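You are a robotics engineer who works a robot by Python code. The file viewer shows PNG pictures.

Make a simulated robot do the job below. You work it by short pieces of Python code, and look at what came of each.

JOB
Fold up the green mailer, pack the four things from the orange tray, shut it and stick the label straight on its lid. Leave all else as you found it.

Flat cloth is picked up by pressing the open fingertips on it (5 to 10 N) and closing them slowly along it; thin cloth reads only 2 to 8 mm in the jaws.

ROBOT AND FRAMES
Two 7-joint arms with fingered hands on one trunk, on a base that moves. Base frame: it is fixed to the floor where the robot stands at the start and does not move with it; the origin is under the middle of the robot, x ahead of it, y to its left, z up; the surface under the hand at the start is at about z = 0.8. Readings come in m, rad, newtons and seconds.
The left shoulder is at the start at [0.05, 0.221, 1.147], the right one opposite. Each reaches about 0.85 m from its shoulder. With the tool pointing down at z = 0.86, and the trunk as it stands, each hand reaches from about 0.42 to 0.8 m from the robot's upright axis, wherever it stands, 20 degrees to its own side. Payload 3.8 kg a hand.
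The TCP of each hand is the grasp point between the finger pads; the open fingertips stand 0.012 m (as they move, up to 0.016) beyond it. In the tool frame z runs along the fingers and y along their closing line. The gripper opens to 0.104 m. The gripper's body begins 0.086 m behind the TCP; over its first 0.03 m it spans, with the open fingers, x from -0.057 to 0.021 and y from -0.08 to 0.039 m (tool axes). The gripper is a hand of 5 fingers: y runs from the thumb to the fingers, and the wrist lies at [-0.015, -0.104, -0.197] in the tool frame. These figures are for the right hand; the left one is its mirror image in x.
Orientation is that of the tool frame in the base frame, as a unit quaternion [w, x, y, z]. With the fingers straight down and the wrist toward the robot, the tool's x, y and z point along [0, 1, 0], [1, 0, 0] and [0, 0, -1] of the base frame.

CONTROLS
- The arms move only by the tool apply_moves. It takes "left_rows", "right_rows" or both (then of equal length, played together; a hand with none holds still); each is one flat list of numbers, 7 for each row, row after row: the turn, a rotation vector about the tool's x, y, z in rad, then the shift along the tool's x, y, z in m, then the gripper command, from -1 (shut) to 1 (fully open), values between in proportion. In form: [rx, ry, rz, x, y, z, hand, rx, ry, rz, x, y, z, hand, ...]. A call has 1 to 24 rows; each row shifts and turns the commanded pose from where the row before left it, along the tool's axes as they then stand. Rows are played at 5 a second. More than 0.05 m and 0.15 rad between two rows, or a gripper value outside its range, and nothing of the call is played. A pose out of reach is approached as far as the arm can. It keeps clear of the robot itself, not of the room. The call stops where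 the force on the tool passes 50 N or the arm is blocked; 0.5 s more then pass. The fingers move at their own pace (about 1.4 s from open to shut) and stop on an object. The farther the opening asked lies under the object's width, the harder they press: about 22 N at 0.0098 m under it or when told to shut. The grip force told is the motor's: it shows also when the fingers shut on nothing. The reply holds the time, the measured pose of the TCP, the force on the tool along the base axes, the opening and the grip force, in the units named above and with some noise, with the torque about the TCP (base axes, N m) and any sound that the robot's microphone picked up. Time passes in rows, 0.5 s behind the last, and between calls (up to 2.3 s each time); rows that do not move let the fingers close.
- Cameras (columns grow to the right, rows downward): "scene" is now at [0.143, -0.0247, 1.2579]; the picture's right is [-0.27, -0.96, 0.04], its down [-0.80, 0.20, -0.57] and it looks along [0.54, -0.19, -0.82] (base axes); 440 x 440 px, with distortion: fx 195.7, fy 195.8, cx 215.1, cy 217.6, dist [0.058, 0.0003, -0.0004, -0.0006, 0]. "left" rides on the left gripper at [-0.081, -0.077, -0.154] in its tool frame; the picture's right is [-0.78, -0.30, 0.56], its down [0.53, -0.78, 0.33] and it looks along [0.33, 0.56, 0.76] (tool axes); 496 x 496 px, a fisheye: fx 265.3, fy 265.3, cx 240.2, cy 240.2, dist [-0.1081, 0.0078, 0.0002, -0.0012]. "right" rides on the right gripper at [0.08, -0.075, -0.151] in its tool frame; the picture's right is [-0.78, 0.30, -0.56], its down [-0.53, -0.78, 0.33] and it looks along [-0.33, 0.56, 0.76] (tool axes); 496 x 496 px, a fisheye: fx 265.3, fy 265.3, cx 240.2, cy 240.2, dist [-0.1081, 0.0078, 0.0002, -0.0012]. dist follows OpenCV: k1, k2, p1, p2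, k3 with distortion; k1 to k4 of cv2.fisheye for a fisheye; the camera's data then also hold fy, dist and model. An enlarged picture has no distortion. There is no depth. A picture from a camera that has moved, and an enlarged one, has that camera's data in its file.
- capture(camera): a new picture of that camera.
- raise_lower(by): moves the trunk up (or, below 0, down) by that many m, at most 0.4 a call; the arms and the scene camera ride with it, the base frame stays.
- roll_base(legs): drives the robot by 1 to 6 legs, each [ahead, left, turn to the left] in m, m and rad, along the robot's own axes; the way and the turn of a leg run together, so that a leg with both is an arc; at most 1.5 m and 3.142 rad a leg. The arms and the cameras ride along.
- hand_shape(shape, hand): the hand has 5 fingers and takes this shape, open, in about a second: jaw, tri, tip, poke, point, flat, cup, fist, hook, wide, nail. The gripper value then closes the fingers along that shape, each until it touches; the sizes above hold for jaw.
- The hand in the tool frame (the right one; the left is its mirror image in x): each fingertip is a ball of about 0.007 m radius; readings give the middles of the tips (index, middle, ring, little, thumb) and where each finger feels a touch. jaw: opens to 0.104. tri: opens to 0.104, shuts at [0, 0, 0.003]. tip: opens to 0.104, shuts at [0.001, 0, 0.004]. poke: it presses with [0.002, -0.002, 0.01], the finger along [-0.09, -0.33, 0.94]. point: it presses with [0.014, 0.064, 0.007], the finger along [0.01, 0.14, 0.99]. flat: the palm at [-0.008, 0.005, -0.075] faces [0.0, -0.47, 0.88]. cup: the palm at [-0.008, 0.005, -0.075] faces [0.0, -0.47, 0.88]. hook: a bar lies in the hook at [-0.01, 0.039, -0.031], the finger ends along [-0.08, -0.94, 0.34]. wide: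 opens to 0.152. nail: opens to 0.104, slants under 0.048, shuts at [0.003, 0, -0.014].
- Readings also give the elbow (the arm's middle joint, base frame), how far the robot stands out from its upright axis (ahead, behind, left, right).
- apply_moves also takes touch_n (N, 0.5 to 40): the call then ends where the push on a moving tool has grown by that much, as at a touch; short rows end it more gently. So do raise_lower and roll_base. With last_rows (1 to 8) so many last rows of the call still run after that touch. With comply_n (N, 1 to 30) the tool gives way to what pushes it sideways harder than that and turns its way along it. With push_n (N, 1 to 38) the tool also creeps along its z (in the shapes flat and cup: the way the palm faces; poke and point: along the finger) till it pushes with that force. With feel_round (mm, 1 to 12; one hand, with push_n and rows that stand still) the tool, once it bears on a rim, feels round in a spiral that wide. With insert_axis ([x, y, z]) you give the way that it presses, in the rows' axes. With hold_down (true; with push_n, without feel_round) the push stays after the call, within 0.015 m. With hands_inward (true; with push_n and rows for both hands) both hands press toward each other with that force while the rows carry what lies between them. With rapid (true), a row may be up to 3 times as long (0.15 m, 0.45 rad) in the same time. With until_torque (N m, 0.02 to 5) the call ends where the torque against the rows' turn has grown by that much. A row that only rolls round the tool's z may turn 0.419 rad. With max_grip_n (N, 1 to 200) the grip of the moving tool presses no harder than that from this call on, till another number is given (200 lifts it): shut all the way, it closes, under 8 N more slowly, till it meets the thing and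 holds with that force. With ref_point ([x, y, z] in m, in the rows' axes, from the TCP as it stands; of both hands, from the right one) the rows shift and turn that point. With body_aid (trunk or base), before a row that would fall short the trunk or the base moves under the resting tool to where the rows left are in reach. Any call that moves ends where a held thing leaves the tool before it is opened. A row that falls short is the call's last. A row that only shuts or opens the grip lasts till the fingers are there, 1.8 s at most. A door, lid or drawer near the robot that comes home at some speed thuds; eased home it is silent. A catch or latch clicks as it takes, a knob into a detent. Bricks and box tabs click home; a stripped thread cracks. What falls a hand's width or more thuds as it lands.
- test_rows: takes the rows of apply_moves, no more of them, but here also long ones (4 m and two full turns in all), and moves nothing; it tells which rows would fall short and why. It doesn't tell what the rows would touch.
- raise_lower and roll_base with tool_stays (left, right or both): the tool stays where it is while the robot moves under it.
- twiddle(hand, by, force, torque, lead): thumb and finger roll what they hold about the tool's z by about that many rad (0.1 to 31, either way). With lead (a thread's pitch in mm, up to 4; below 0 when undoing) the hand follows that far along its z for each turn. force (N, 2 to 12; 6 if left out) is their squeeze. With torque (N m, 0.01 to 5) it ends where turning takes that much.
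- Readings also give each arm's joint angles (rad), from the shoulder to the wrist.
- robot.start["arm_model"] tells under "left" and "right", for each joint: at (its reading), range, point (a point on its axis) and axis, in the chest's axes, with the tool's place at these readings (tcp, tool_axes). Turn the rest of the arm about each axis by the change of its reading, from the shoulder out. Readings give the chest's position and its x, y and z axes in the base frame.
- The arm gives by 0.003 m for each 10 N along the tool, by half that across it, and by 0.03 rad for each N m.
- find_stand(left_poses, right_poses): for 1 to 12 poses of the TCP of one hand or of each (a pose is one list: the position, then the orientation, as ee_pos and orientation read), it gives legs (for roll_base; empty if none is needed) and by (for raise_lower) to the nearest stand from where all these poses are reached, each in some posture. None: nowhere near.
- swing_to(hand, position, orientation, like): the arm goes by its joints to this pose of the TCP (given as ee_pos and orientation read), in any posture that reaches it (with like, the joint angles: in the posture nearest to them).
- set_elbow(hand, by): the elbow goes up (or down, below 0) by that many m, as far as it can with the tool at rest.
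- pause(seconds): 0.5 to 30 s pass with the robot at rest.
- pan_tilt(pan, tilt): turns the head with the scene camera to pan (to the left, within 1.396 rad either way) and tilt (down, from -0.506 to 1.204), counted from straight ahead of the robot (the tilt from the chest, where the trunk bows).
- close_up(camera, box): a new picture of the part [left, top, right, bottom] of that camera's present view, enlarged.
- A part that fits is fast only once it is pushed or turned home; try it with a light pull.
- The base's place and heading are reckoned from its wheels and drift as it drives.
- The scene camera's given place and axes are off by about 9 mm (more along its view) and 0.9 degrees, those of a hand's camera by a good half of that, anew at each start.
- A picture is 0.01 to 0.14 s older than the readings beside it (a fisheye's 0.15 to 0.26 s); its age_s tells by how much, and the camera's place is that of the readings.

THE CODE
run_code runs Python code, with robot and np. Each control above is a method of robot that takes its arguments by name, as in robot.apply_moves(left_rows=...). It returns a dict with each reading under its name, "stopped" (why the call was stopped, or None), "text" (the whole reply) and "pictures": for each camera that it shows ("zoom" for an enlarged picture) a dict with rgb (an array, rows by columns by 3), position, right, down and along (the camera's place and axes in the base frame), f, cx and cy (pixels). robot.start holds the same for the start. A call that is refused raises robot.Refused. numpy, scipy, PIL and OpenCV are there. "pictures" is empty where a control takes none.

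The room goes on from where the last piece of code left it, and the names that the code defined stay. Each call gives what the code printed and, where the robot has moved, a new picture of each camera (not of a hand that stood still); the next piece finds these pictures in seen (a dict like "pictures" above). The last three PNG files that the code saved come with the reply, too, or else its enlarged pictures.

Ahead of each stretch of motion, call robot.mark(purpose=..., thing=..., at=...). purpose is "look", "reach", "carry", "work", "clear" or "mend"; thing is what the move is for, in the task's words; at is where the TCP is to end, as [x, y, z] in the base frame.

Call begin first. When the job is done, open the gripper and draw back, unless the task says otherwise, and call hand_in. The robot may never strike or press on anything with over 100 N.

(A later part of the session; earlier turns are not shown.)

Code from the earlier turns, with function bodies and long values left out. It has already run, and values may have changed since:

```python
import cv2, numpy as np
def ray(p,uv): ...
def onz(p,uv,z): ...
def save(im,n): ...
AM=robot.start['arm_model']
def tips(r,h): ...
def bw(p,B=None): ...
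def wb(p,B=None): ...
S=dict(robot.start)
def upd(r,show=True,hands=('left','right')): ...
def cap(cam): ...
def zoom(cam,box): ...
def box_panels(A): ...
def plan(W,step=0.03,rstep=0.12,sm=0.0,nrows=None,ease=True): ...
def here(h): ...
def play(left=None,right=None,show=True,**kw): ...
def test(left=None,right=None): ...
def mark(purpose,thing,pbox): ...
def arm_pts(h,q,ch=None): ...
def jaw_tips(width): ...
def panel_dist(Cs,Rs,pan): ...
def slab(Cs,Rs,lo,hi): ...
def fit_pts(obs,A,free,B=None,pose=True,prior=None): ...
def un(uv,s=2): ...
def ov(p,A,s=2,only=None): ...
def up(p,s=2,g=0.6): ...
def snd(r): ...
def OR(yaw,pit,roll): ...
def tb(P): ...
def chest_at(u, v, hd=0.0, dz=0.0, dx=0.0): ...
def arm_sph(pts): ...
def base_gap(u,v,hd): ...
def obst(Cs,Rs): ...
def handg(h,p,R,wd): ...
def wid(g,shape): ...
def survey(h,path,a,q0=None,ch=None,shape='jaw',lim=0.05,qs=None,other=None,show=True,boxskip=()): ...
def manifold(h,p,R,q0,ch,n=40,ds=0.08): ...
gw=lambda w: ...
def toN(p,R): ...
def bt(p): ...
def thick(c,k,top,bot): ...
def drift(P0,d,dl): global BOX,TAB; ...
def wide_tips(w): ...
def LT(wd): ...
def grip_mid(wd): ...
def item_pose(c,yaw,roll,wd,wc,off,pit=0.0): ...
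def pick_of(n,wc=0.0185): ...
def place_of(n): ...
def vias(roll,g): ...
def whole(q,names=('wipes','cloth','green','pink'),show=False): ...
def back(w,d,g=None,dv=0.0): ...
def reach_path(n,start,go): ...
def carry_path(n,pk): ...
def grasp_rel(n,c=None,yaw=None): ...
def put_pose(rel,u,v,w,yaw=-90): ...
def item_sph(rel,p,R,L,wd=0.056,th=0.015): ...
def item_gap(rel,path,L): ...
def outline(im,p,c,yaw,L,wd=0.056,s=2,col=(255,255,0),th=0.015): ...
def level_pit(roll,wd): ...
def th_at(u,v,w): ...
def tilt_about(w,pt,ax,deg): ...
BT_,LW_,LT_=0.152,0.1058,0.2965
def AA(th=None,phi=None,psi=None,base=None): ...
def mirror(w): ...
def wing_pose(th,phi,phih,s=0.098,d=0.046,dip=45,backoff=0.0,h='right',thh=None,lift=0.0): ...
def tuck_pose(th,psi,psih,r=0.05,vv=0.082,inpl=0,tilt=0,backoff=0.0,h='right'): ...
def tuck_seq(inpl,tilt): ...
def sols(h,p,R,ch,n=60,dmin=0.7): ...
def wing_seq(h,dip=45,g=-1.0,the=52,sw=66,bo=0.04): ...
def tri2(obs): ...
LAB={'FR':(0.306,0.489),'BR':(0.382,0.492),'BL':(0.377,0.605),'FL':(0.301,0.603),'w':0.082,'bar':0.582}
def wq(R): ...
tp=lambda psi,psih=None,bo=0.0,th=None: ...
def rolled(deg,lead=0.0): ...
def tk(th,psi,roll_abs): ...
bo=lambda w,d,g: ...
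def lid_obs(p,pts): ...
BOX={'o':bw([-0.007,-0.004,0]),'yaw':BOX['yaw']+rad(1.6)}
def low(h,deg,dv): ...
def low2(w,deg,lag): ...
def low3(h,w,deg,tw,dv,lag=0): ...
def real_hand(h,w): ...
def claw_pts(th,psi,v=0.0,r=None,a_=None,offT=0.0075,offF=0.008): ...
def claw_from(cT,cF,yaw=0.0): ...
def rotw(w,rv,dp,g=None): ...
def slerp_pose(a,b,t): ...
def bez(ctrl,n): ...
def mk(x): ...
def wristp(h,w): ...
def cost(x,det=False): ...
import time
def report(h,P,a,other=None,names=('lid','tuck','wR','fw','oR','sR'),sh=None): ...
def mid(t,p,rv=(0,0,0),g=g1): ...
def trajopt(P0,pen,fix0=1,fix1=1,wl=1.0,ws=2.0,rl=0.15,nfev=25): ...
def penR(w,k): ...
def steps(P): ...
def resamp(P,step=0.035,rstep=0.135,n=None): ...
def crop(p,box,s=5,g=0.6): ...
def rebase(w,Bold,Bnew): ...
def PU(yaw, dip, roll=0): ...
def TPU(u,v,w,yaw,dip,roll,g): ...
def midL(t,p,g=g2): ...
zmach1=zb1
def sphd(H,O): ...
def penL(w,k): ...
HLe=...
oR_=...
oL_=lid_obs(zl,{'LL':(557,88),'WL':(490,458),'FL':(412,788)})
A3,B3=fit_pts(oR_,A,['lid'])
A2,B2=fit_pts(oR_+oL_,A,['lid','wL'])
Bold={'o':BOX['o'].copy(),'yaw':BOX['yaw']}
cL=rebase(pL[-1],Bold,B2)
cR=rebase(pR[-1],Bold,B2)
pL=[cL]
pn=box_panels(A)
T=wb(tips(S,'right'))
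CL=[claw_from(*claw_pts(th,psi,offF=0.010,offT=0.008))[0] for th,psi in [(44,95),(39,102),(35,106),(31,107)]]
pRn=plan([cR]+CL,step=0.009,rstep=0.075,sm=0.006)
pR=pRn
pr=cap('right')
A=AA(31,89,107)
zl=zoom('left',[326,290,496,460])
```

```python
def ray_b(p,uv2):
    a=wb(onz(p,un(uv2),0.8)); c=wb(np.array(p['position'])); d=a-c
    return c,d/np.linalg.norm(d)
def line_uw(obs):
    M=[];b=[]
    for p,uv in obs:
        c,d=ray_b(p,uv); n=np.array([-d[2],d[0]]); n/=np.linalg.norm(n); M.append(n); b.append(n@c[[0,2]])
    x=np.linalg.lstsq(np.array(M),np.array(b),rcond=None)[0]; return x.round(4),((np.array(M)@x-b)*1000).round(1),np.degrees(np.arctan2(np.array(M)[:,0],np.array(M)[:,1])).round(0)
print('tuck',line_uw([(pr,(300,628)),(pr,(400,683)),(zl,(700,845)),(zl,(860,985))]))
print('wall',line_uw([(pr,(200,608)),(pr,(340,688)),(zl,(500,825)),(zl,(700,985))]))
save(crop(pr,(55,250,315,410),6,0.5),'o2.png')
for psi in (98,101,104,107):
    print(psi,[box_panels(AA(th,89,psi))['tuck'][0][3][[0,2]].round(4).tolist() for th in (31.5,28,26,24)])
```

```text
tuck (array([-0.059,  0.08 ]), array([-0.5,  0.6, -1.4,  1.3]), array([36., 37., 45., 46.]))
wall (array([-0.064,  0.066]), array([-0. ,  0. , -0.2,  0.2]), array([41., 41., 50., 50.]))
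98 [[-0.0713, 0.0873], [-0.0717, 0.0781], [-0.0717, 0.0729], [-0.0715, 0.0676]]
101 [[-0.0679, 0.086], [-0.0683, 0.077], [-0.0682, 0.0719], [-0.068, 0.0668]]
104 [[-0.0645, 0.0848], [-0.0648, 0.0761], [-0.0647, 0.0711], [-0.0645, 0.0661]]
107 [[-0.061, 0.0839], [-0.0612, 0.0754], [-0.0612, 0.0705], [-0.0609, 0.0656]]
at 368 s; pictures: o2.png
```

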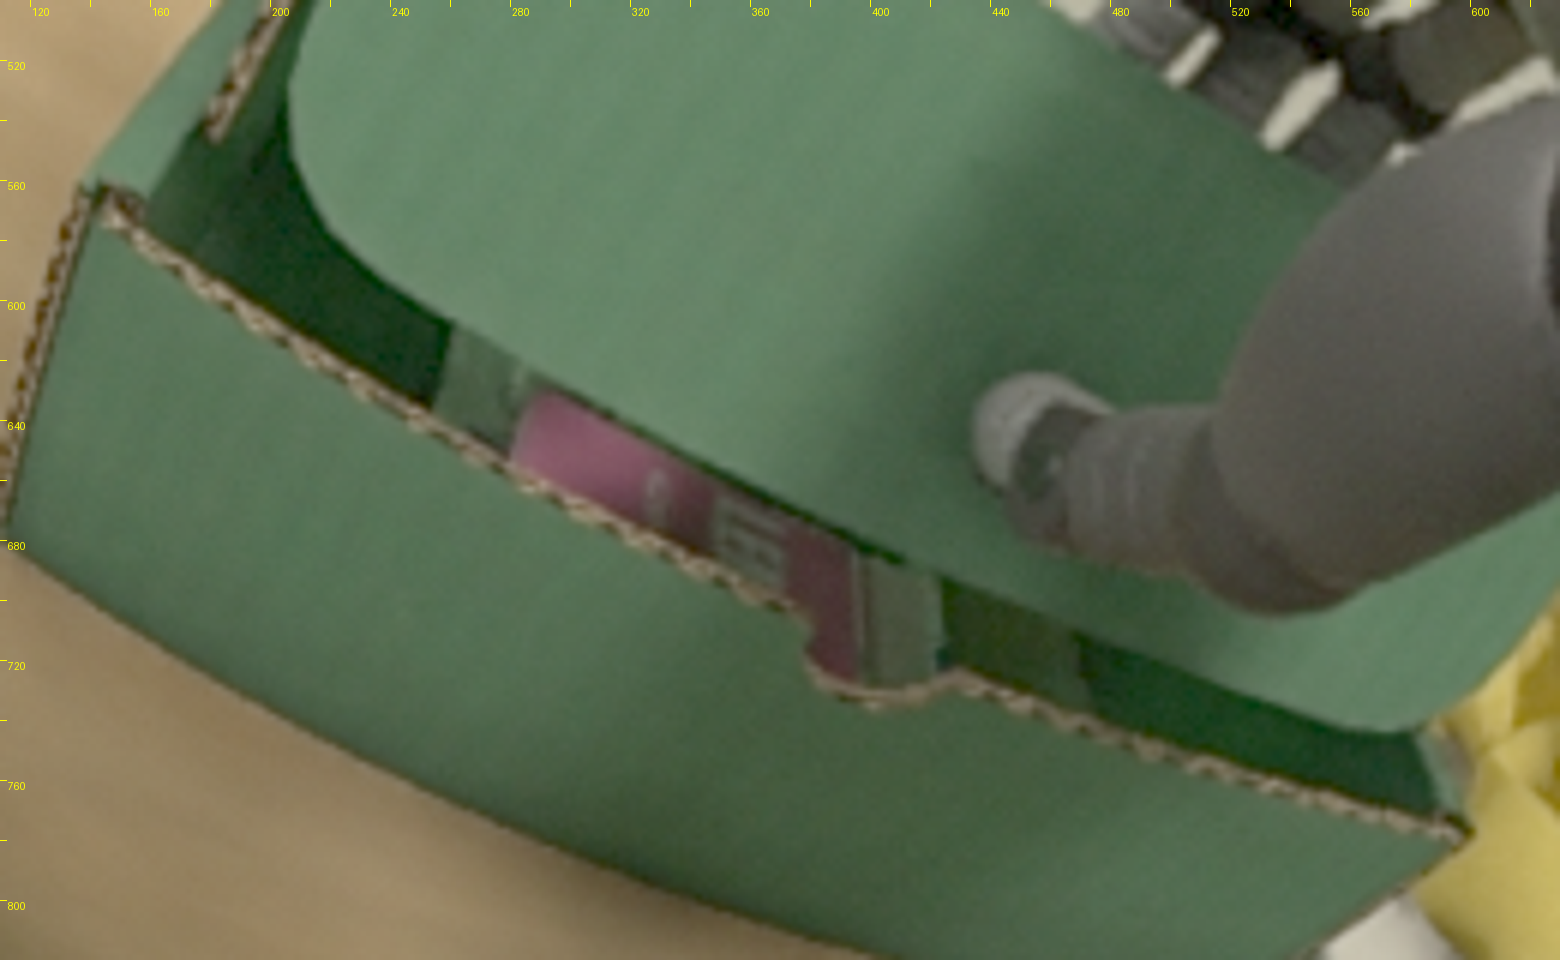

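```python
def onv(p,uv,v):
    c,d=ray_b(p,uv); return c+d*(v-c[1])/d[1]
for v0 in (0.098,0.101):
    a=onv(zl,(614,318),v0); b=onv(zl,(565,595),v0); d=b-a
    print('tuck edge',a.round(4),b.round(4),np.degrees(np.arctan2(d[2],d[0]))%360,np.linalg.norm(d).round(4))
    dv=v0-0.1
    a=onv(zl,(551,293),0.1055+dv); b=onv(zl,(436,632),0.1055+dv); d=b-a
    print('wing edge',a.round(4),b.round(4),np.degrees(np.arctan2(d[2],d[0]))%360,np.linalg.norm(d).round(4))
    a=onv(zl,(268,218),0.1058+dv); b=onv(zl,(582,288),0.1058+dv); d=b-a
    print('lid edge',a.round(4),b.round(4),np.degrees(np.arctan2(d[2],d[0]))%360,np.linalg.norm(d).round(4))
    print('wall top', onv(zl,(445,788),0.108+dv).round(4), 'corner',onv(zl,(412,765),0.1135+dv).round(4))
A3,B3=fit_pts(lid_obs(pr,{'LL':(274,377),'FL':(139,563),'BL':(108,678),'FR':(600,776),'BR':(512,841)}),A,['lid']); print(180-A3['bw']-A3['lid'])
```

```text
tuck edge [-0.04   0.098  0.147] [-0.055  0.098  0.104] 250.95694899371077 0.0462
wing edge [-0.035  0.103  0.145] [-0.048  0.103  0.076] 259.8544940076229 0.0706
lid edge [0.101 0.104 0.067] [-0.041  0.104  0.151] 149.44061977540173 0.1649
wall top [-0.065  0.106  0.067] corner [-0.067  0.112  0.069]
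tuck edge [-0.044  0.101  0.149] [-0.059  0.101  0.107] 250.9569489937108 0.0447
wing edge [-0.04   0.106  0.147] [-0.052  0.106  0.08 ] 259.8544940076229 0.0683
lid edge [0.092 0.107 0.072] [-0.045  0.107  0.153] 149.44061977540173 0.1594
wall top [-0.069  0.109  0.072] corner [-0.071  0.115  0.073]
fit [ 3.6 -1.8  0.2] {'lid': 60.7} res mm [0.8 2.  0.8 3.4 5.2]
31.595333685214356
at 368 s; pictures: none, as the robot has not moved
```

```python
CL=[claw_from(*claw_pts(th,psi,offF=0.010,offT=oT))[0] for th,psi,oT in [(29.5,107,0.0035),(26,107,0.0035),(22.5,107,0.0035)]]
print([ (c[0].round(4).tolist(),round(wid(c[2],'wide'),4)) for c in [pR[-1]]+CL])
if wid(pR[-1][2],'wide')-wid(CL[0][2],'wide')<0.0033:
    CL=[(c[0],c[1],gw(wid(pR[-1][2],'wide')-0.0034)) for c in CL]
pRn=[pR[-1]]+[CL[0]]+plan(CL,step=0.005,rstep=0.05,sm=0.0)[1:]
print(len(pRn),steps(pRn).round(3).T)
mark('work','mailer lid',CL[-1][0])
r=play(right=pRn,touch_n=7); pR=pRn
pic=cap('scene'); pr=cap('right'); pl=cap('left')
A=AA(23,89,105)
zl=zoom('left',[326,290,496,460])
save(np.hstack([up(pr,2,0.5),up(zl,2,0.45)]),'o2.png')
```

```text
[([-0.0434, 0.0, 0.1293], np.float64(0.0419)), ([-0.0427, 0.0, 0.1254], 0.0394), ([-0.0455, 0.0, 0.118], 0.0394), ([-0.0479, 0.0, 0.1103], 0.0394)]
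7 [[0.004 0.002 0.004 0.004 0.004 0.002]
 [0.095 0.015 0.031 0.031 0.031 0.015]]
t 369.6 stopped: None
  left box [-0.015  0.262  0.145] F [ 0.85  -0.134 -0.1  ] w 0.0347 gf 0.0 q [0.648, 1.363, -1.269, 2.306, -0.937, -1.25, 2.89]
  right box [-0.047  0.001  0.111] F [-1.118 -0.447  2.6  ] w 0.0386 gf 1.1 q [0.398, 0.424, -1.248, 2.178, -1.173, -1.461, 1.314]
  | right_touch: [[0.0059, 0.0216, 0.0058], [-0.0112, 0.0202, 0.0057], -, -, [-0.002, -0.0277, 0.0098]]
  | right joints allow a turn about the tool's z of: [1.396, -5.76]
  err right [0.667 1.473 0.901] mm 0.4 deg
at 370 s; pictures: scene, right, o2.png
```

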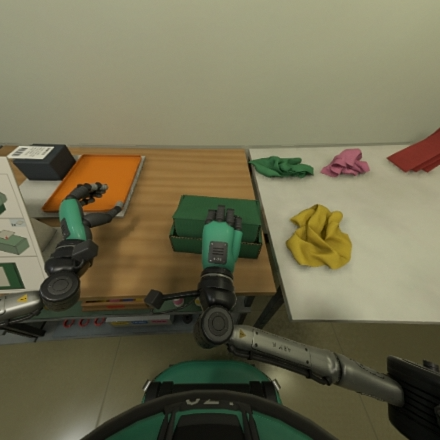

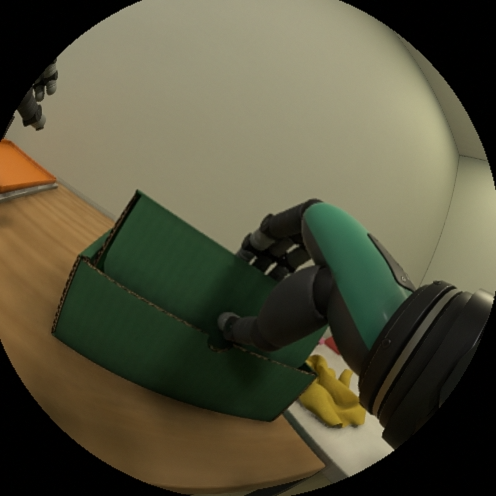

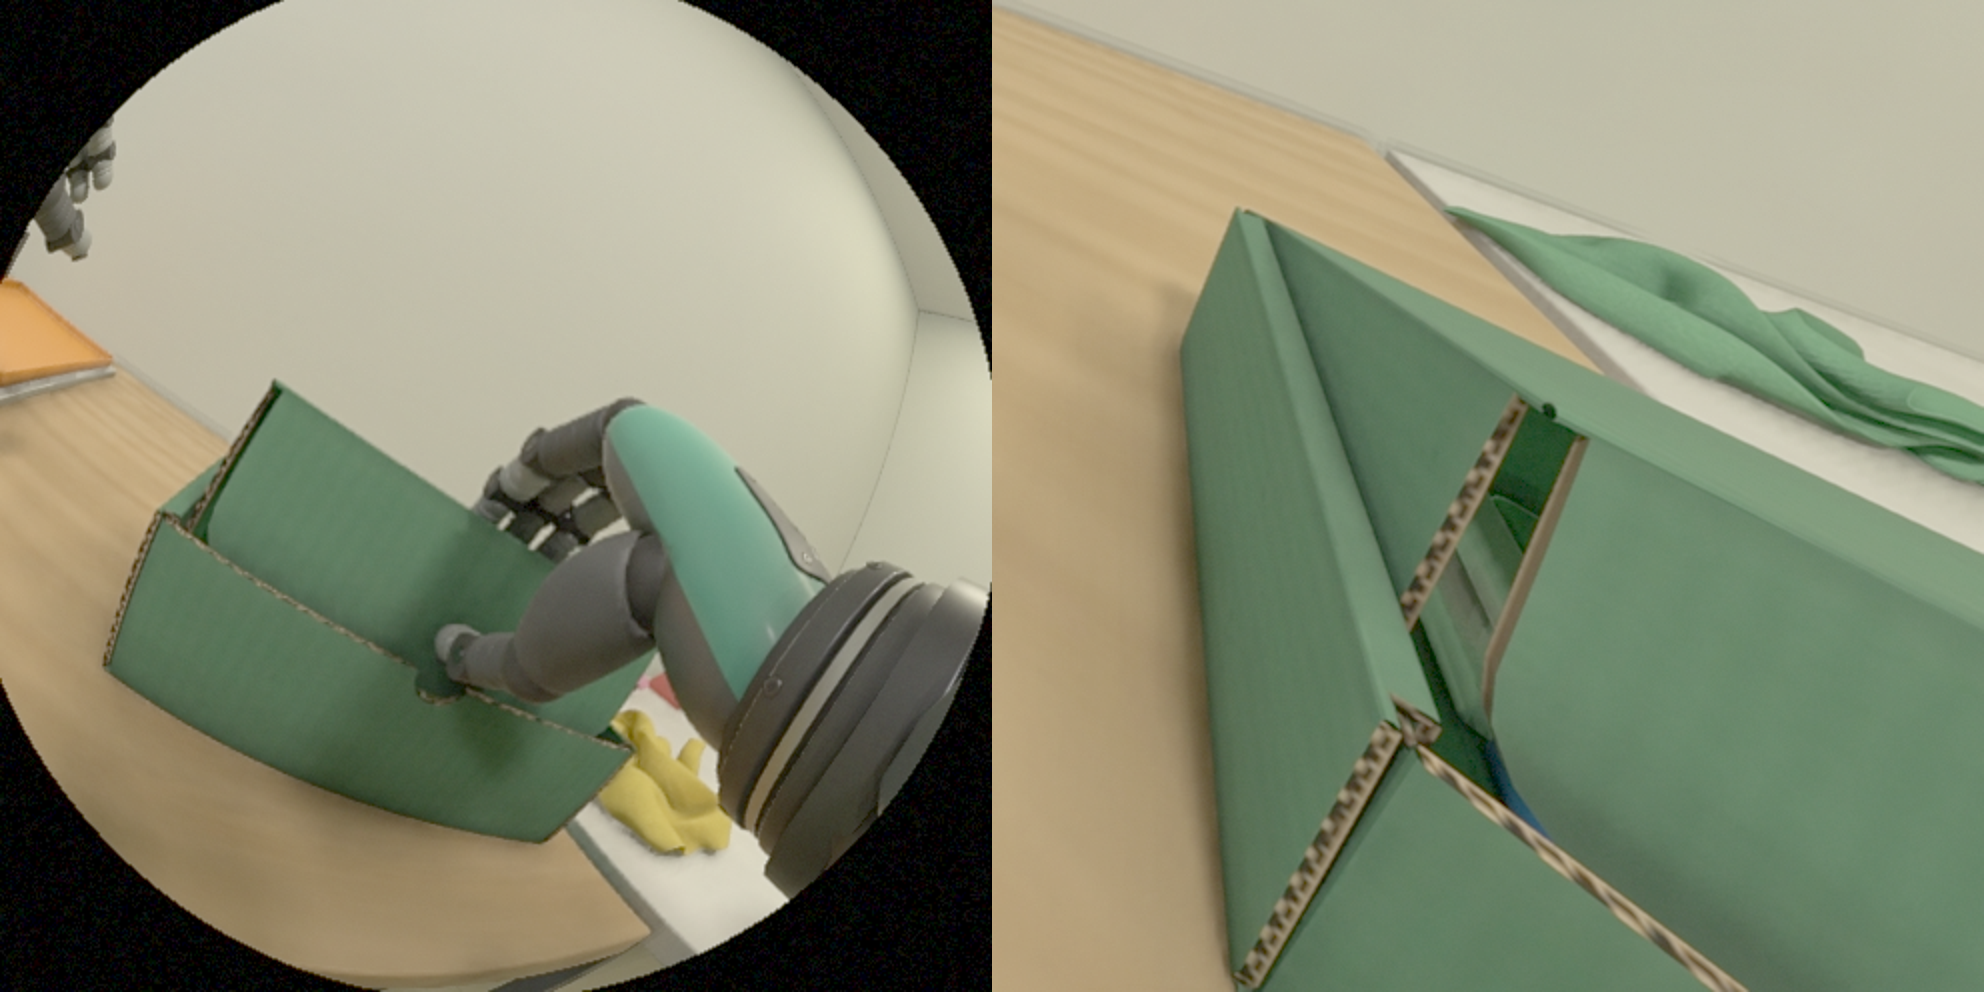

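```python
Bold={'o':BOX['o'].copy(),'yaw':BOX['yaw']}
A3,B3=fit_pts(lid_obs(pr,{'LL':(276,380),'FL':(160,512),'BL':(104,665),'FR':(633,746),'BR':(545,843)}),A,['lid']); print(180-A3['bw']-A3['lid'])
T=wb(tips(S,'right')); print(T.round(4)); pn=box_panels(AA(22.5,89,104))
for n,i in (('lid',0),('lid',1),('tuck',4)): print(n,(np.linalg.inv(pn[n][1])@np.r_[T[i],1])[:3].round(4)-[LT_,0,0])
def press_pose(th,pit,wd,a_=0.024,off=0.010):
    cF=claw_pts(th,100,a_=a_,offF=off)[1]; T=jaw_tips(wd); f=0.5*(T[0]+T[1]); R=OR(0,pit,0); f=f*[0,1,1]
    return (cF-R@f,R,gw(wd))
print(press_pose(22.5,claw_from(*claw_pts(22.5,107,offF=0.010,offT=0.0035))[1],0.0386)[0],pR[-1][0])
KS=[(22,42,0.046,0.010),(20,33,0.054,0.0095),(14,28,0.056,0.009),(6,27,0.056,0.0085),(-2.5,27,0.056,0.0085)]
W=[pR[-1]]+[press_pose(th,p,wd,off=o) for th,p,wd,o in KS]
pRn=plan(W,step=0.005,rstep=0.085,sm=0.004); print(len(pRn))
for k,w in enumerate(pRn):
    H=handg('right',w[0],w[1],wid(w[2],'wide')); m=H[2]=='thumb'
    print(k,w[0].round(3),round(wid(w[2],'wide'),3),'thumb-fw %.1f'%(1e3*panel_dist(H[0][m],H[1][m],pn['fw'])[0].min()))
Q,_,_,_=survey('right',pRn,A,shape='wide',boxskip=('tuck','lid','wL','wR'),lim=0.07,other=HLe)
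print(test(right=pRn)['text'][:50])
```

```text
fit [ 7.9 -1.8 -0.1] {'lid': 69.5} res mm [2.  1.4 1.  3.3 2.3]
22.743424500029136
[[-0.028  0.007  0.13 ]
 [-0.028 -0.009  0.131]
 [-0.032 -0.027  0.133]
 [-0.043 -0.041  0.138]
 [-0.062  0.002  0.087]]
lid [-0.025  0.007 -0.011]
lid [-0.024 -0.009 -0.012]
tuck [ 0.044  0.002 -0.001]
[-0.048  0.     0.111] [-0.048  0.     0.11 ]
16
0 [-0.048  0.     0.11 ] 0.038 thumb-fw 3.9
1 [-0.049  0.     0.111] 0.04 thumb-fw 6.1
2 [-0.052  0.     0.111] 0.043 thumb-fw 7.8
3 [-0.054  0.     0.112] 0.046 thumb-fw 8.8
4 [-0.058  0.     0.111] 0.05 thumb-fw 9.9
5 [-0.062  0.     0.109] 0.054 thumb-fw 14.0
6 [-0.065  0.     0.105] 0.055 thumb-fw 15.2
7 [-0.068  0.     0.101] 0.056 thumb-fw 17.1
8 [-0.07   0.     0.097] 0.056 thumb-fw 18.5
9 [-0.071  0.     0.092] 0.056 thumb-fw 19.4
10 [-0.072  0.     0.087] 0.056 thumb-fw 20.7
11 [-0.073  0.     0.082] 0.056 thumb-fw 21.8
12 [-0.074  0.     0.077] 0.056 thumb-fw 22.2
13 [-0.074  0.     0.072] 0.056 thumb-fw 22.6
14 [-0.075  0.     0.068] 0.056 thumb-fw 23.0
15 [-0.075  0.     0.065] 0.056 thumb-fw 23.2
  n 15 ikerr 0.2 margins [1.47 0.68 1.32 0.2  1.68 0.36 1.69] qend [ 0.32  0.32 -1.08  2.27 -0.73 -1.6   1.06] elbow [-0.305 -0.379  0.07 ]
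    fw:thumb 4@0 bench:thumb 40@15 base:thumb 49@15 iR:little 62@15 other:cam 62@7 sR:little 62@15 efR:little 67@15 oR:little 68@15
TEST 15 rows: every row is in reach
right fingertips at the last pose, as now bent (base frame): [[0.444, -0.233, 0.873], [0.436, -0.248, 0.874], [0.427, -0.263, 0.878], [0.413, -0.273, 0.887], [0.397, -0.216, 0.85]]
every row is in reach
right fingertips at the last
at 370 s; pictures: scene
```

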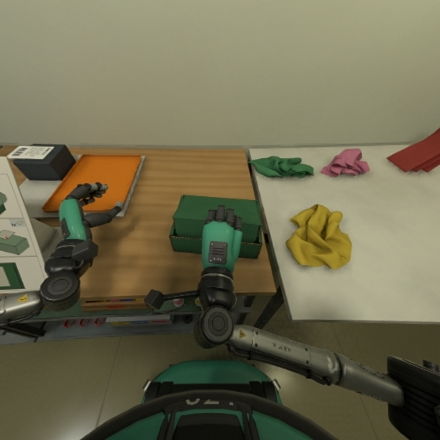

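```python
mark('work','mailer lid',pRn[-1][0])
r=play(right=pRn,touch_n=9); pR=pRn
print(r['text'][:400]); snd(r)
print(wb(tips(S,'right')).round(4))
pic=cap('scene'); pr=cap('right'); pl=cap('left')
zl=zoom('left',[326,290,496,460])
save(np.hstack([up(pr,2,0.5),up(zl,2,0.45)]),'o2.png')
```

```text
t 373.2 stopped: None
  left box [-0.015  0.262  0.145] F [0.447 0.223 0.1  ] w 0.0347 gf 0.0 q [0.648, 1.365, -1.269, 2.307, -0.935, -1.25, 2.89]
  right box [-0.075  0.     0.068] F [0.537 0.045 5.4  ] w 0.0559 gf 0.0 q [0.314, 0.314, -1.086, 2.271, -0.745, -1.597, 1.051]
  | right_touch: [-, [-0.0092, 0.0335, 0.0108], -, -, -]
  | right joints allow a turn about the tool's z of: [1.047, -5.411]
  err right [-0.385  0.231  3.188] mm 0.6 deg
time_s: 373.2
left_ee_pos: [0.5888, -0.0201, 0.9451]
left_orientation: [0.589, 0.514, 0.623, -0.025]
left_ft_force: [0.5, 0.0, 0.1]
left_torque: [-0.01, -0.01, 0.02]
left_gripper_width: 0.0347
left_finger_force: 0.0
left_shape: wide
left_fingertips: [[-0.0065, 0.0245, 0.0038], [0.0105, 0.0244, 0.004], [0.0266, 0.0245, 0.0002], [0.0423, 0.0271, -0.0117], [-0.0001, -0.026, 0.0028]]
left_joint angles
SOUND []
[[-0.043  0.006  0.081]
 [-0.043 -0.011  0.082]
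 [-0.045 -0.027  0.085]
 [-0.049 -0.043  0.096]
 [-0.106  0.     0.049]]
at 373 s; pictures: scene, right, o2.png
```

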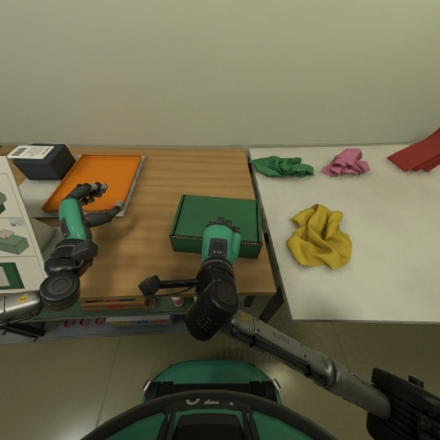

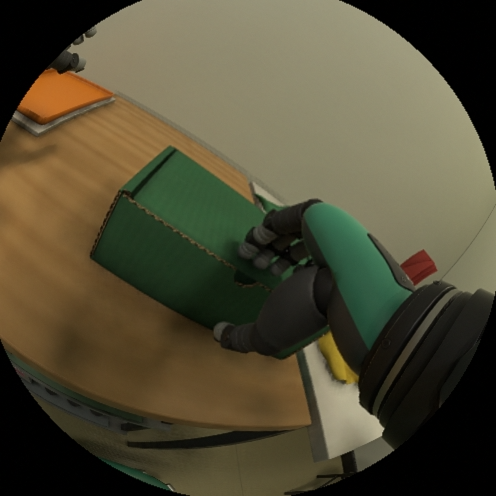

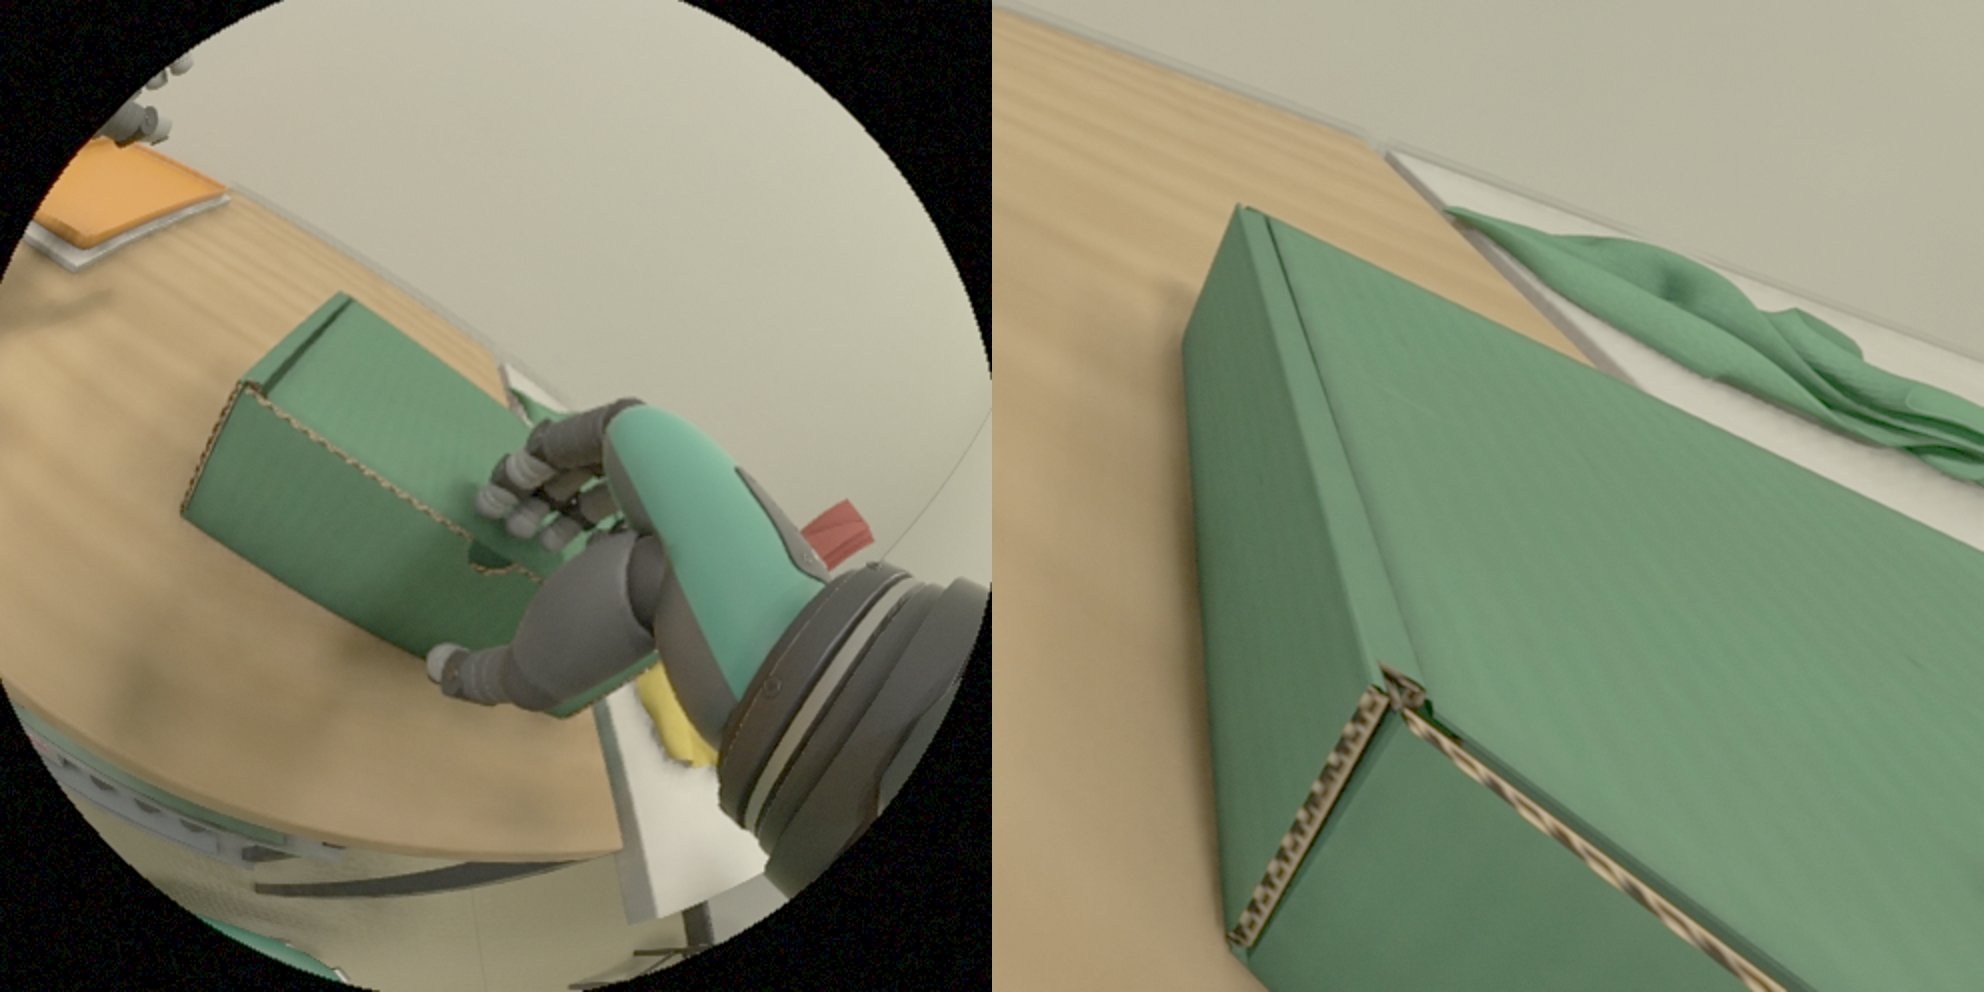

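```python
A=AA(0,90,90)
def tpt(p,uv,w=0.0): return tb(onz(p,np.array(uv,float),0.8+w))
print('cam',tb(zmach1['position']))
for n,uv in (('grey box near corner',(308,363)),('grey box left',(272,352)),('dark back',(322,362)),('mat corner',(378,389)),('mat left',(264,358))):
    print(n,tpt(zmach1,uv).round(3))
print(LAB)
z1=zoom('scene',[0,130,90,220]); z2=zoom('scene',[0,200,100,300]); z3=zoom('left',[30,150,130,250])
save(np.hstack([up(z1,2,0.8),up(z2,2,0.8)]),'o.png'); save(up(z3,2,0.7),'o2.png')
```

```text
cam [-0.135 -0.05   0.119]
grey box near corner [0.365 0.945 0.   ]
grey box left [0.307 0.943 0.   ]
dark back [0.433 1.036 0.   ]
mat corner [0.46  0.872 0.   ]
mat left [0.254 0.836 0.   ]
{'FR': (0.306, 0.489), 'BR': (0.382, 0.492), 'BL': (0.377, 0.605), 'FL': (0.301, 0.603), 'w': 0.082, 'bar': 0.582}
at 373 s; pictures: o.png, o2.png
```

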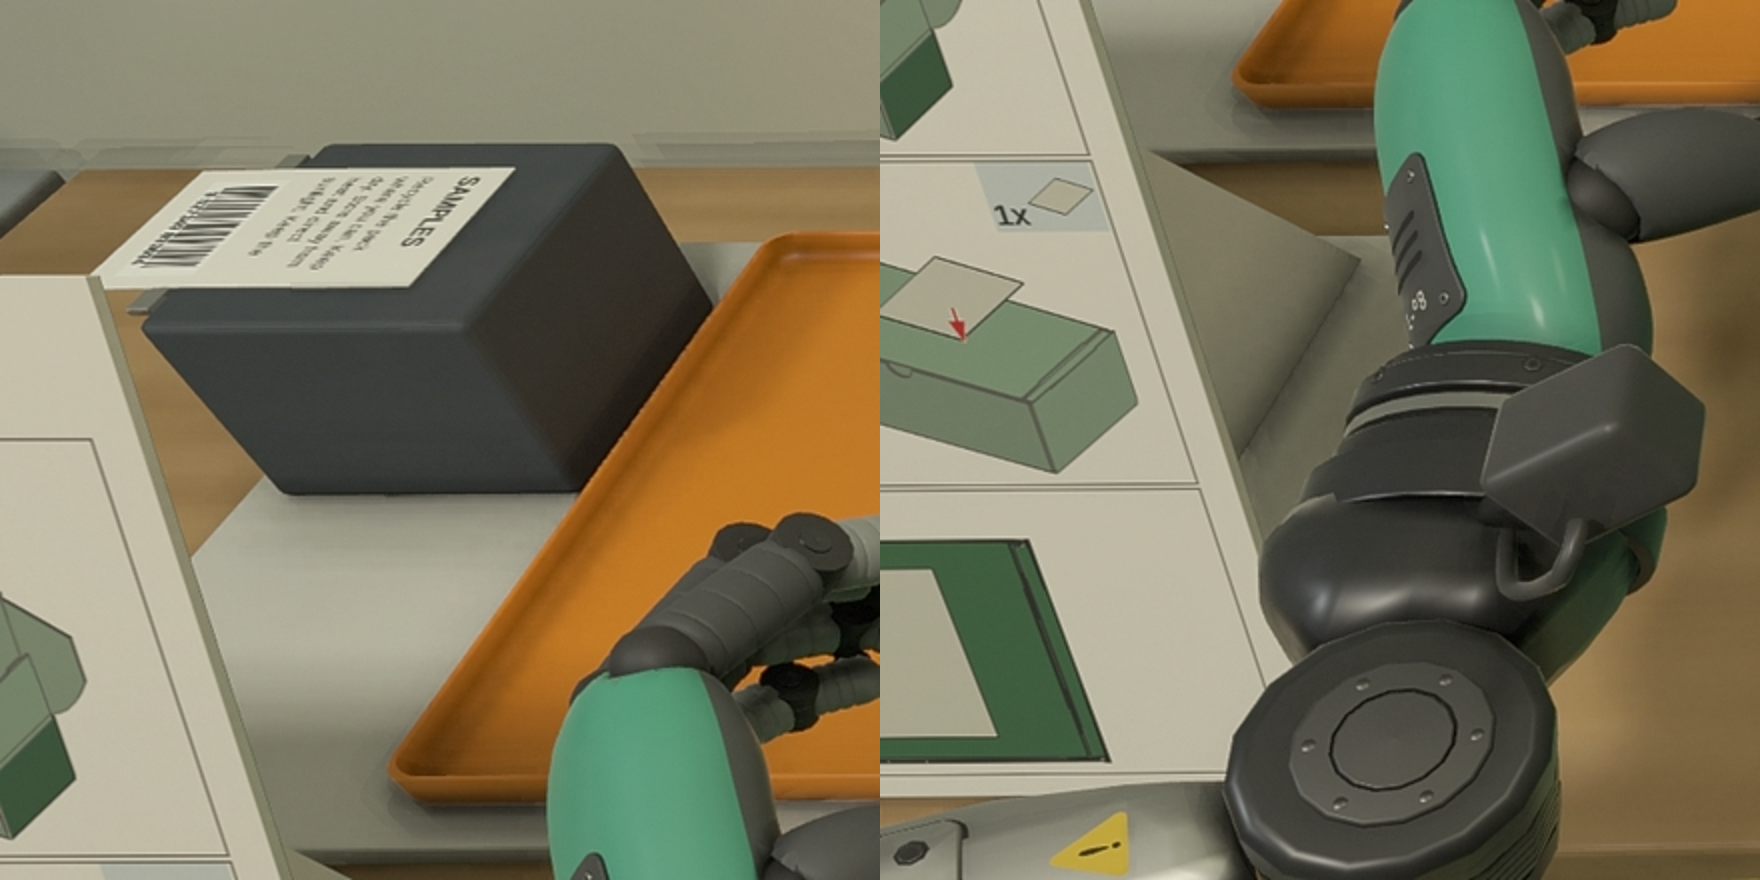

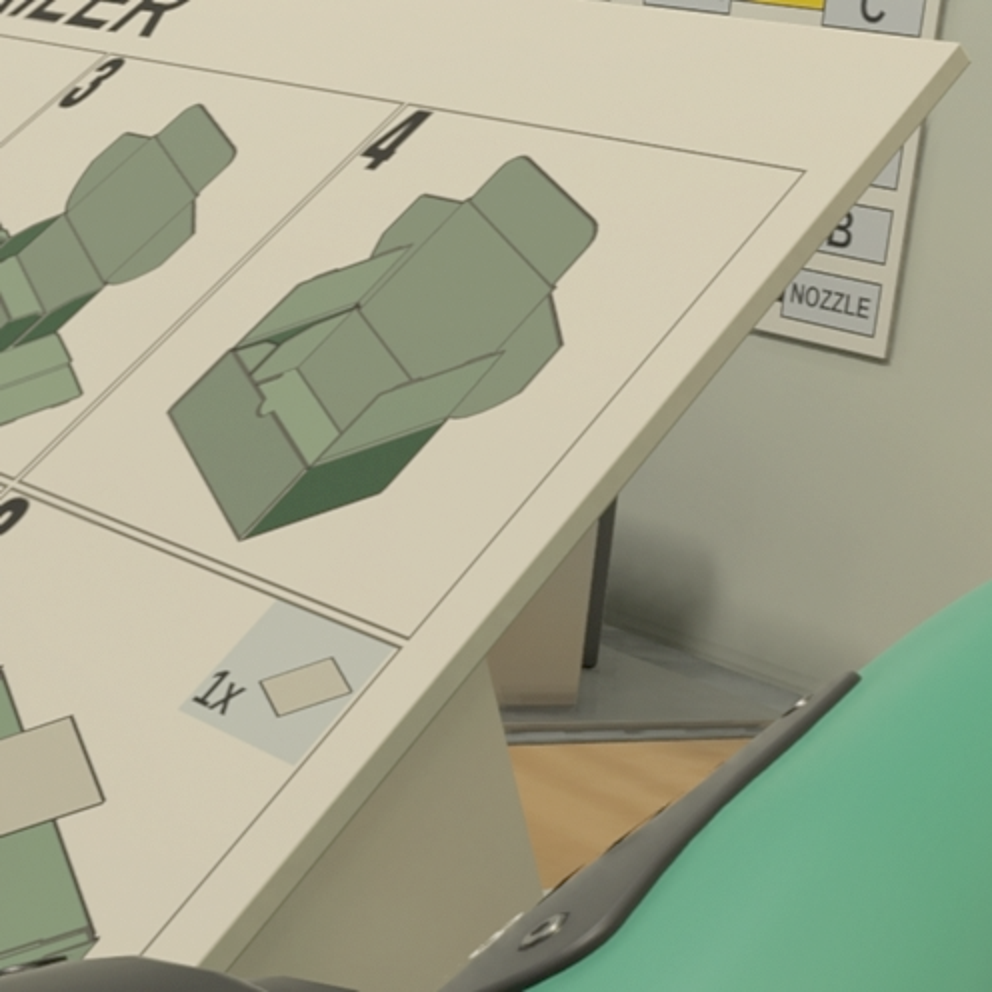

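```python
print('cam',tb(z3['position']))
for n,uv in (('grey corner',(578,706)),('dark',(596,668)),('grey left',(505,708)),('table edge',(520,742)),('table edge',(750,737))): print(n,tpt(z3,un(uv)).round(3))
import inspect
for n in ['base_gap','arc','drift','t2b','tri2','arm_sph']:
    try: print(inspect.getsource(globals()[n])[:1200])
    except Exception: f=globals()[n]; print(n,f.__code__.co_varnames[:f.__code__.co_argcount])
print(np.array(AM['left']['range']).round(2).tolist())
```

```text
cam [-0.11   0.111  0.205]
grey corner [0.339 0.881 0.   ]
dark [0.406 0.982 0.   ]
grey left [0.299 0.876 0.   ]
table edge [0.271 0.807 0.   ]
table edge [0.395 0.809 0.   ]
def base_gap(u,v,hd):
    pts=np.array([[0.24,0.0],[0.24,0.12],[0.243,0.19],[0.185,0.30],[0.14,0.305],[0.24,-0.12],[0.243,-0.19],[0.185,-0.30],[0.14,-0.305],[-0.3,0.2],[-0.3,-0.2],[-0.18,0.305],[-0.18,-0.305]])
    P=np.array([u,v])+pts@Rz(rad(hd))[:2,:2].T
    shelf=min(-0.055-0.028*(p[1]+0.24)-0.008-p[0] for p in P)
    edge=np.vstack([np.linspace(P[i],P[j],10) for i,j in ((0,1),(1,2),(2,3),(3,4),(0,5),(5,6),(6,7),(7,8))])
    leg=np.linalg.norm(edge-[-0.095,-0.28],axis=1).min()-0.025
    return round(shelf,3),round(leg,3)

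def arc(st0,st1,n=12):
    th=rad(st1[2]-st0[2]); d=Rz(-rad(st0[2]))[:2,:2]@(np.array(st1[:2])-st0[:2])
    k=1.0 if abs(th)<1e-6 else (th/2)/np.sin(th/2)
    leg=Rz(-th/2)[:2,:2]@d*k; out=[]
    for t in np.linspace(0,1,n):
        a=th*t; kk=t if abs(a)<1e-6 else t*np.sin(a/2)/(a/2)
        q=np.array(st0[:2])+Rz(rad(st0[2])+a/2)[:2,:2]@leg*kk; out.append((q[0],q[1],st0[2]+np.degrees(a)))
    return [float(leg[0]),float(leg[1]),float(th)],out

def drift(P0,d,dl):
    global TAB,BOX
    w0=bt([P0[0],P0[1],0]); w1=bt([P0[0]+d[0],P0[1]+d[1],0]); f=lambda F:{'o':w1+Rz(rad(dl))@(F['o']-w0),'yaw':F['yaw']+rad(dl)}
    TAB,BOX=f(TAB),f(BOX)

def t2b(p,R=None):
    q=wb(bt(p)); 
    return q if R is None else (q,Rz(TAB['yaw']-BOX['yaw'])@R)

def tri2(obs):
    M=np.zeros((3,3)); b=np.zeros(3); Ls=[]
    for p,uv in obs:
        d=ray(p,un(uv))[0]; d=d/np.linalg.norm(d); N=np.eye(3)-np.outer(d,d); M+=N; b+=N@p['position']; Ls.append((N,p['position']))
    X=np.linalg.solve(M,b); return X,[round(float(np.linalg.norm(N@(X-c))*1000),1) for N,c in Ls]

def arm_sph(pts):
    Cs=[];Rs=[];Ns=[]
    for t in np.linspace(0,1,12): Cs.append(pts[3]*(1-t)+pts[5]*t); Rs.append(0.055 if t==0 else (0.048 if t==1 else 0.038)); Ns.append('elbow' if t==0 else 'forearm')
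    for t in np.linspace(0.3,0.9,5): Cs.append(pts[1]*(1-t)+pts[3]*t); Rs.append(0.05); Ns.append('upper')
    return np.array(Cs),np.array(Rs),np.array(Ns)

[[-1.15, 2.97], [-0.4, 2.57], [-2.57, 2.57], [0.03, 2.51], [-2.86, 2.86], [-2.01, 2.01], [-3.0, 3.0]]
at 373 s; pictures: none, as the robot has not moved
```

```python
print('top',[ (lambda c,d:(c+d*(0.88-c[1])/d[1]).round(3))(tb(zmach1['position']),tb(np.array(zmach1['position'])+ray(zmach1,np.array(uv,float))[0])-tb(zmach1['position'])) for uv in ((368,245),(322,235),(288,222))])
obst0=obst
MACH=[[0.22,0.865,0],[0.47,1.25,0.24]]
def obst(Cs,Rs):
    D=obst0(Cs,Rs); Xt=tb(bw(Cs))
    D['mach']=slab(Xt,Rs,MACH[0],MACH[1]); D['next']=slab(Xt,Rs,[-0.2,0.78,-0.03],[0.5,1.6,0])
    D['block']=slab(Xt,Rs,[0.285,0.46,0],[0.41,0.582,0.08])
    return D
lo,hi=np.array(AM['left']['range']).T
def umax(v,hd,gap=0.045):
    u=-0.33
    while base_gap(u,v,hd)[0]<gap: u-=0.005
    return u
def evalq(h,q,ch,names=('card','mach','next','wall','bench')):
    pts=arm_pts(h,q,ch)[2]; As=arm_sph(pts); D=obst(As[0],As[1])
    return min(D[n].min() for n in names),np.minimum(q-lo,hi-q).min(),pts
t0=time.time(); RES=[]
for yaw,dip in ((-88,0),(-88,12),(-78,12),(-88,24)):
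    g=TPU(0.339,0.594,0.082,yaw,dip,0,0)
    for hd in (-50,-70,-90):
        for v in (0.55,0.7,0.85):
            u=umax(v,hd)
            for dz in (0.08,0.2):
                ch=chest_at(u,v,hd,dz); sh=arm_pts('left',np.zeros(7),ch)[2][1]; ds=np.linalg.norm(wristp('left',g)-sh)
                if ds>0.60: continue
                for q in sols('left',g[0],g[1],ch,n=6,dmin=1.5):
                    M=manifold('left',g[0],g[1],q,ch,n=14,ds=0.15); E=[evalq('left',m,ch) for m in M]
                    sc=[min(e[0]*5,e[1]) for e in E]; i=int(np.argmax(sc))
                    RES.append((sc[i],yaw,dip,hd,round(u,3),v,dz,round(ds,3),round(E[i][0],3),round(E[i][1],2),M[i].round(2),tb(bw(E[i][2][3])).round(2)))
print(time.time()-t0)
for r_ in sorted(RES,key=lambda t:-t[0])[:25]: print(*r_[1:])
```

```text
top [array([0.326, 0.88 , 0.248]), array([0.261, 0.88 , 0.222]), array([0.215, 0.88 , 0.214])]
4.480220079421997
-88 24 -90 -0.445 0.7 0.08 0.576 0.087 0.77 [-0.16  1.76 -1.64  0.98 -2.1  -1.1   0.93] [0.07 0.65 0.45]
-88 24 -90 -0.445 0.7 0.08 0.576 0.087 0.54 [ 2.43  1.37  1.85  0.98 -1.89 -1.18  0.89] [0.07 0.63 0.44]
-88 24 -90 -0.445 0.7 0.08 0.576 0.087 0.54 [ 2.13  1.34  2.02  0.98  1.38  1.24 -2.27] [0.07 0.61 0.43]
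-88 24 -90 -0.45 0.85 0.08 0.58 0.087 0.81 [ 0.08  1.76 -1.25  0.94  0.36  0.81 -1.73] [0.06 0.8  0.45]
-88 24 -90 -0.45 0.85 0.08 0.58 0.071 0.39 [ 1.57  0.97  2.18  0.94 -1.31 -1.32  1.12] [0.03 0.67 0.39]
-78 12 -70 -0.48 0.7 0.08 0.584 0.059 0.87 [ 0.11  1.59 -0.88  0.9   0.08  0.78 -1.72] [0.02 0.82 0.41]
-78 12 -90 -0.45 0.85 0.08 0.559 0.059 0.79 [ 0.38  1.78 -1.57  1.11  0.79  0.68 -2.01] [0.06 0.81 0.46]
-78 12 -90 -0.45 0.85 0.08 0.559 0.059 0.33 [ 2.64  1.3   2.12  1.1  -1.92 -0.84  0.99] [0.06 0.76 0.46]
-78 12 -90 -0.445 0.7 0.08 0.562 0.059 0.83 [-0.22  1.73 -1.65  1.08 -1.74 -1.16  0.81] [0.07 0.65 0.44]
-78 12 -90 -0.45 0.85 0.08 0.559 0.059 0.4 [ 2.53  1.28  2.17  1.11  1.29  0.87 -2.17] [0.06 0.75 0.46]
-78 12 -90 -0.445 0.7 0.08 0.562 0.059 0.32 [ 1.82  1.34  2.24  1.08 -1.39 -1.35  0.81] [0.06 0.61 0.41]
-78 12 -70 -0.48 0.7 0.08 0.584 0.059 0.82 [-0.33  1.61 -0.48  0.9   0.13  0.78 -1.75] [0.02 0.81 0.41]
-88 24 -90 -0.45 0.85 0.08 0.58 0.056 0.6 [-0.18  0.88  1.1   0.94 -2.02  1.4  -1.15] [0.01 0.85 0.27]
-78 12 -70 -0.48 0.7 0.08 0.584 0.054 0.3 [-0.85  1.49  0.26  0.9  -0.19  0.78 -1.61] [0.02 0.83 0.39]
-88 12 -90 -0.445 0.7 0.08 0.59 0.052 0.45 [-0.7   1.62 -1.26  0.84  1.36  1.31 -2.32] [0.07 0.66 0.41]
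-88 12 -90 -0.45 0.85 0.08 0.586 0.052 0.4 [-0.75  1.75 -0.8   0.88  1.07  1.   -2.11] [0.06 0.77 0.43]
-88 12 -90 -0.45 0.85 0.08 0.586 0.052 0.27 [ 2.47  1.4   2.3   0.88  1.03  0.99 -2.1 ] [0.06 0.77 0.43]
-88 12 -90 -0.45 0.85 0.08 0.586 0.052 0.85 [ 0.41  1.68 -1.62  0.88  0.66  0.89 -1.99] [0.06 0.81 0.43]
-88 12 -90 -0.445 0.7 0.08 0.59 0.052 0.31 [ 2.08  2.25 -2.19  0.84 -0.74  1.11 -1.65] [0.02 0.8  0.35]
-78 12 -90 -0.445 0.7 0.08 0.562 0.051 0.28 [-0.88  0.67  1.17  1.08  1.91 -1.07  1.83] [-0.02  0.83  0.31]
-78 12 -90 -0.445 0.7 0.08 0.562 0.051 0.27 [-0.89  0.68  1.17  1.08 -1.22  1.06 -1.31] [-0.02  0.83  0.31]
-78 12 -90 -0.45 0.85 0.08 0.559 0.049 0.66 [-0.05  0.65  1.29  1.11  0.99 -1.35  2.02] [-0.03  0.84  0.21]
-88 24 -90 -0.445 0.7 0.08 0.576 0.049 0.24 [-0.91  0.82  1.17  0.98  1.78 -1.23  1.79] [0.01 0.81 0.33]
-88 12 -90 -0.445 0.7 0.08 0.59 0.048 0.22 [-0.93  0.84  1.06  0.84 -0.98  1.17 -1.59] [0.01 0.8  0.33]
-88 12 -90 -0.45 0.85 0.08 0.586 0.044 0.56 [ 0.01  0.77  1.31  0.88 -2.13  1.45 -1.36] [-0.01  0.82  0.24]
at 373 s; pictures: none, as the robot has not moved
```

```python
mark('look','label on its dispenser',here('right')[0])
r=robot.pan_tilt(pan=1.25,tilt=0.65); upd(r)
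pic=cap('scene'); save(up(pic,3,0.7),'o.png')
print([ (k,S[k]) for k in S if 'stands' in k or 'out' in k])
```

```text
t 375.0 stopped: None
  left box [-0.014  0.262  0.146] F [-0.09  -1.163  0.8  ] w 0.0347 gf 0.1 q [0.649, 1.365, -1.269, 2.307, -0.935, -1.25, 2.89]
  right box [-0.076  0.001  0.069] F [-0.671 -1.118  6.1  ] w 0.0555 gf 0.1 q [0.312, 0.312, -1.086, 2.272, -0.745, -1.597, 1.052]
  | right_touch: [-, [-0.0119, 0.0338, 0.0119], -, -, -]
[('stands out', [0.517, 0.382, 0.57, 0.36]), ("left joints allow a turn about the tool's z of", [2.094, -2.443]), ("right joints allow a turn about the tool's z of", [1.047, -5.411])]
at 375 s; pictures: scene, o.png
```

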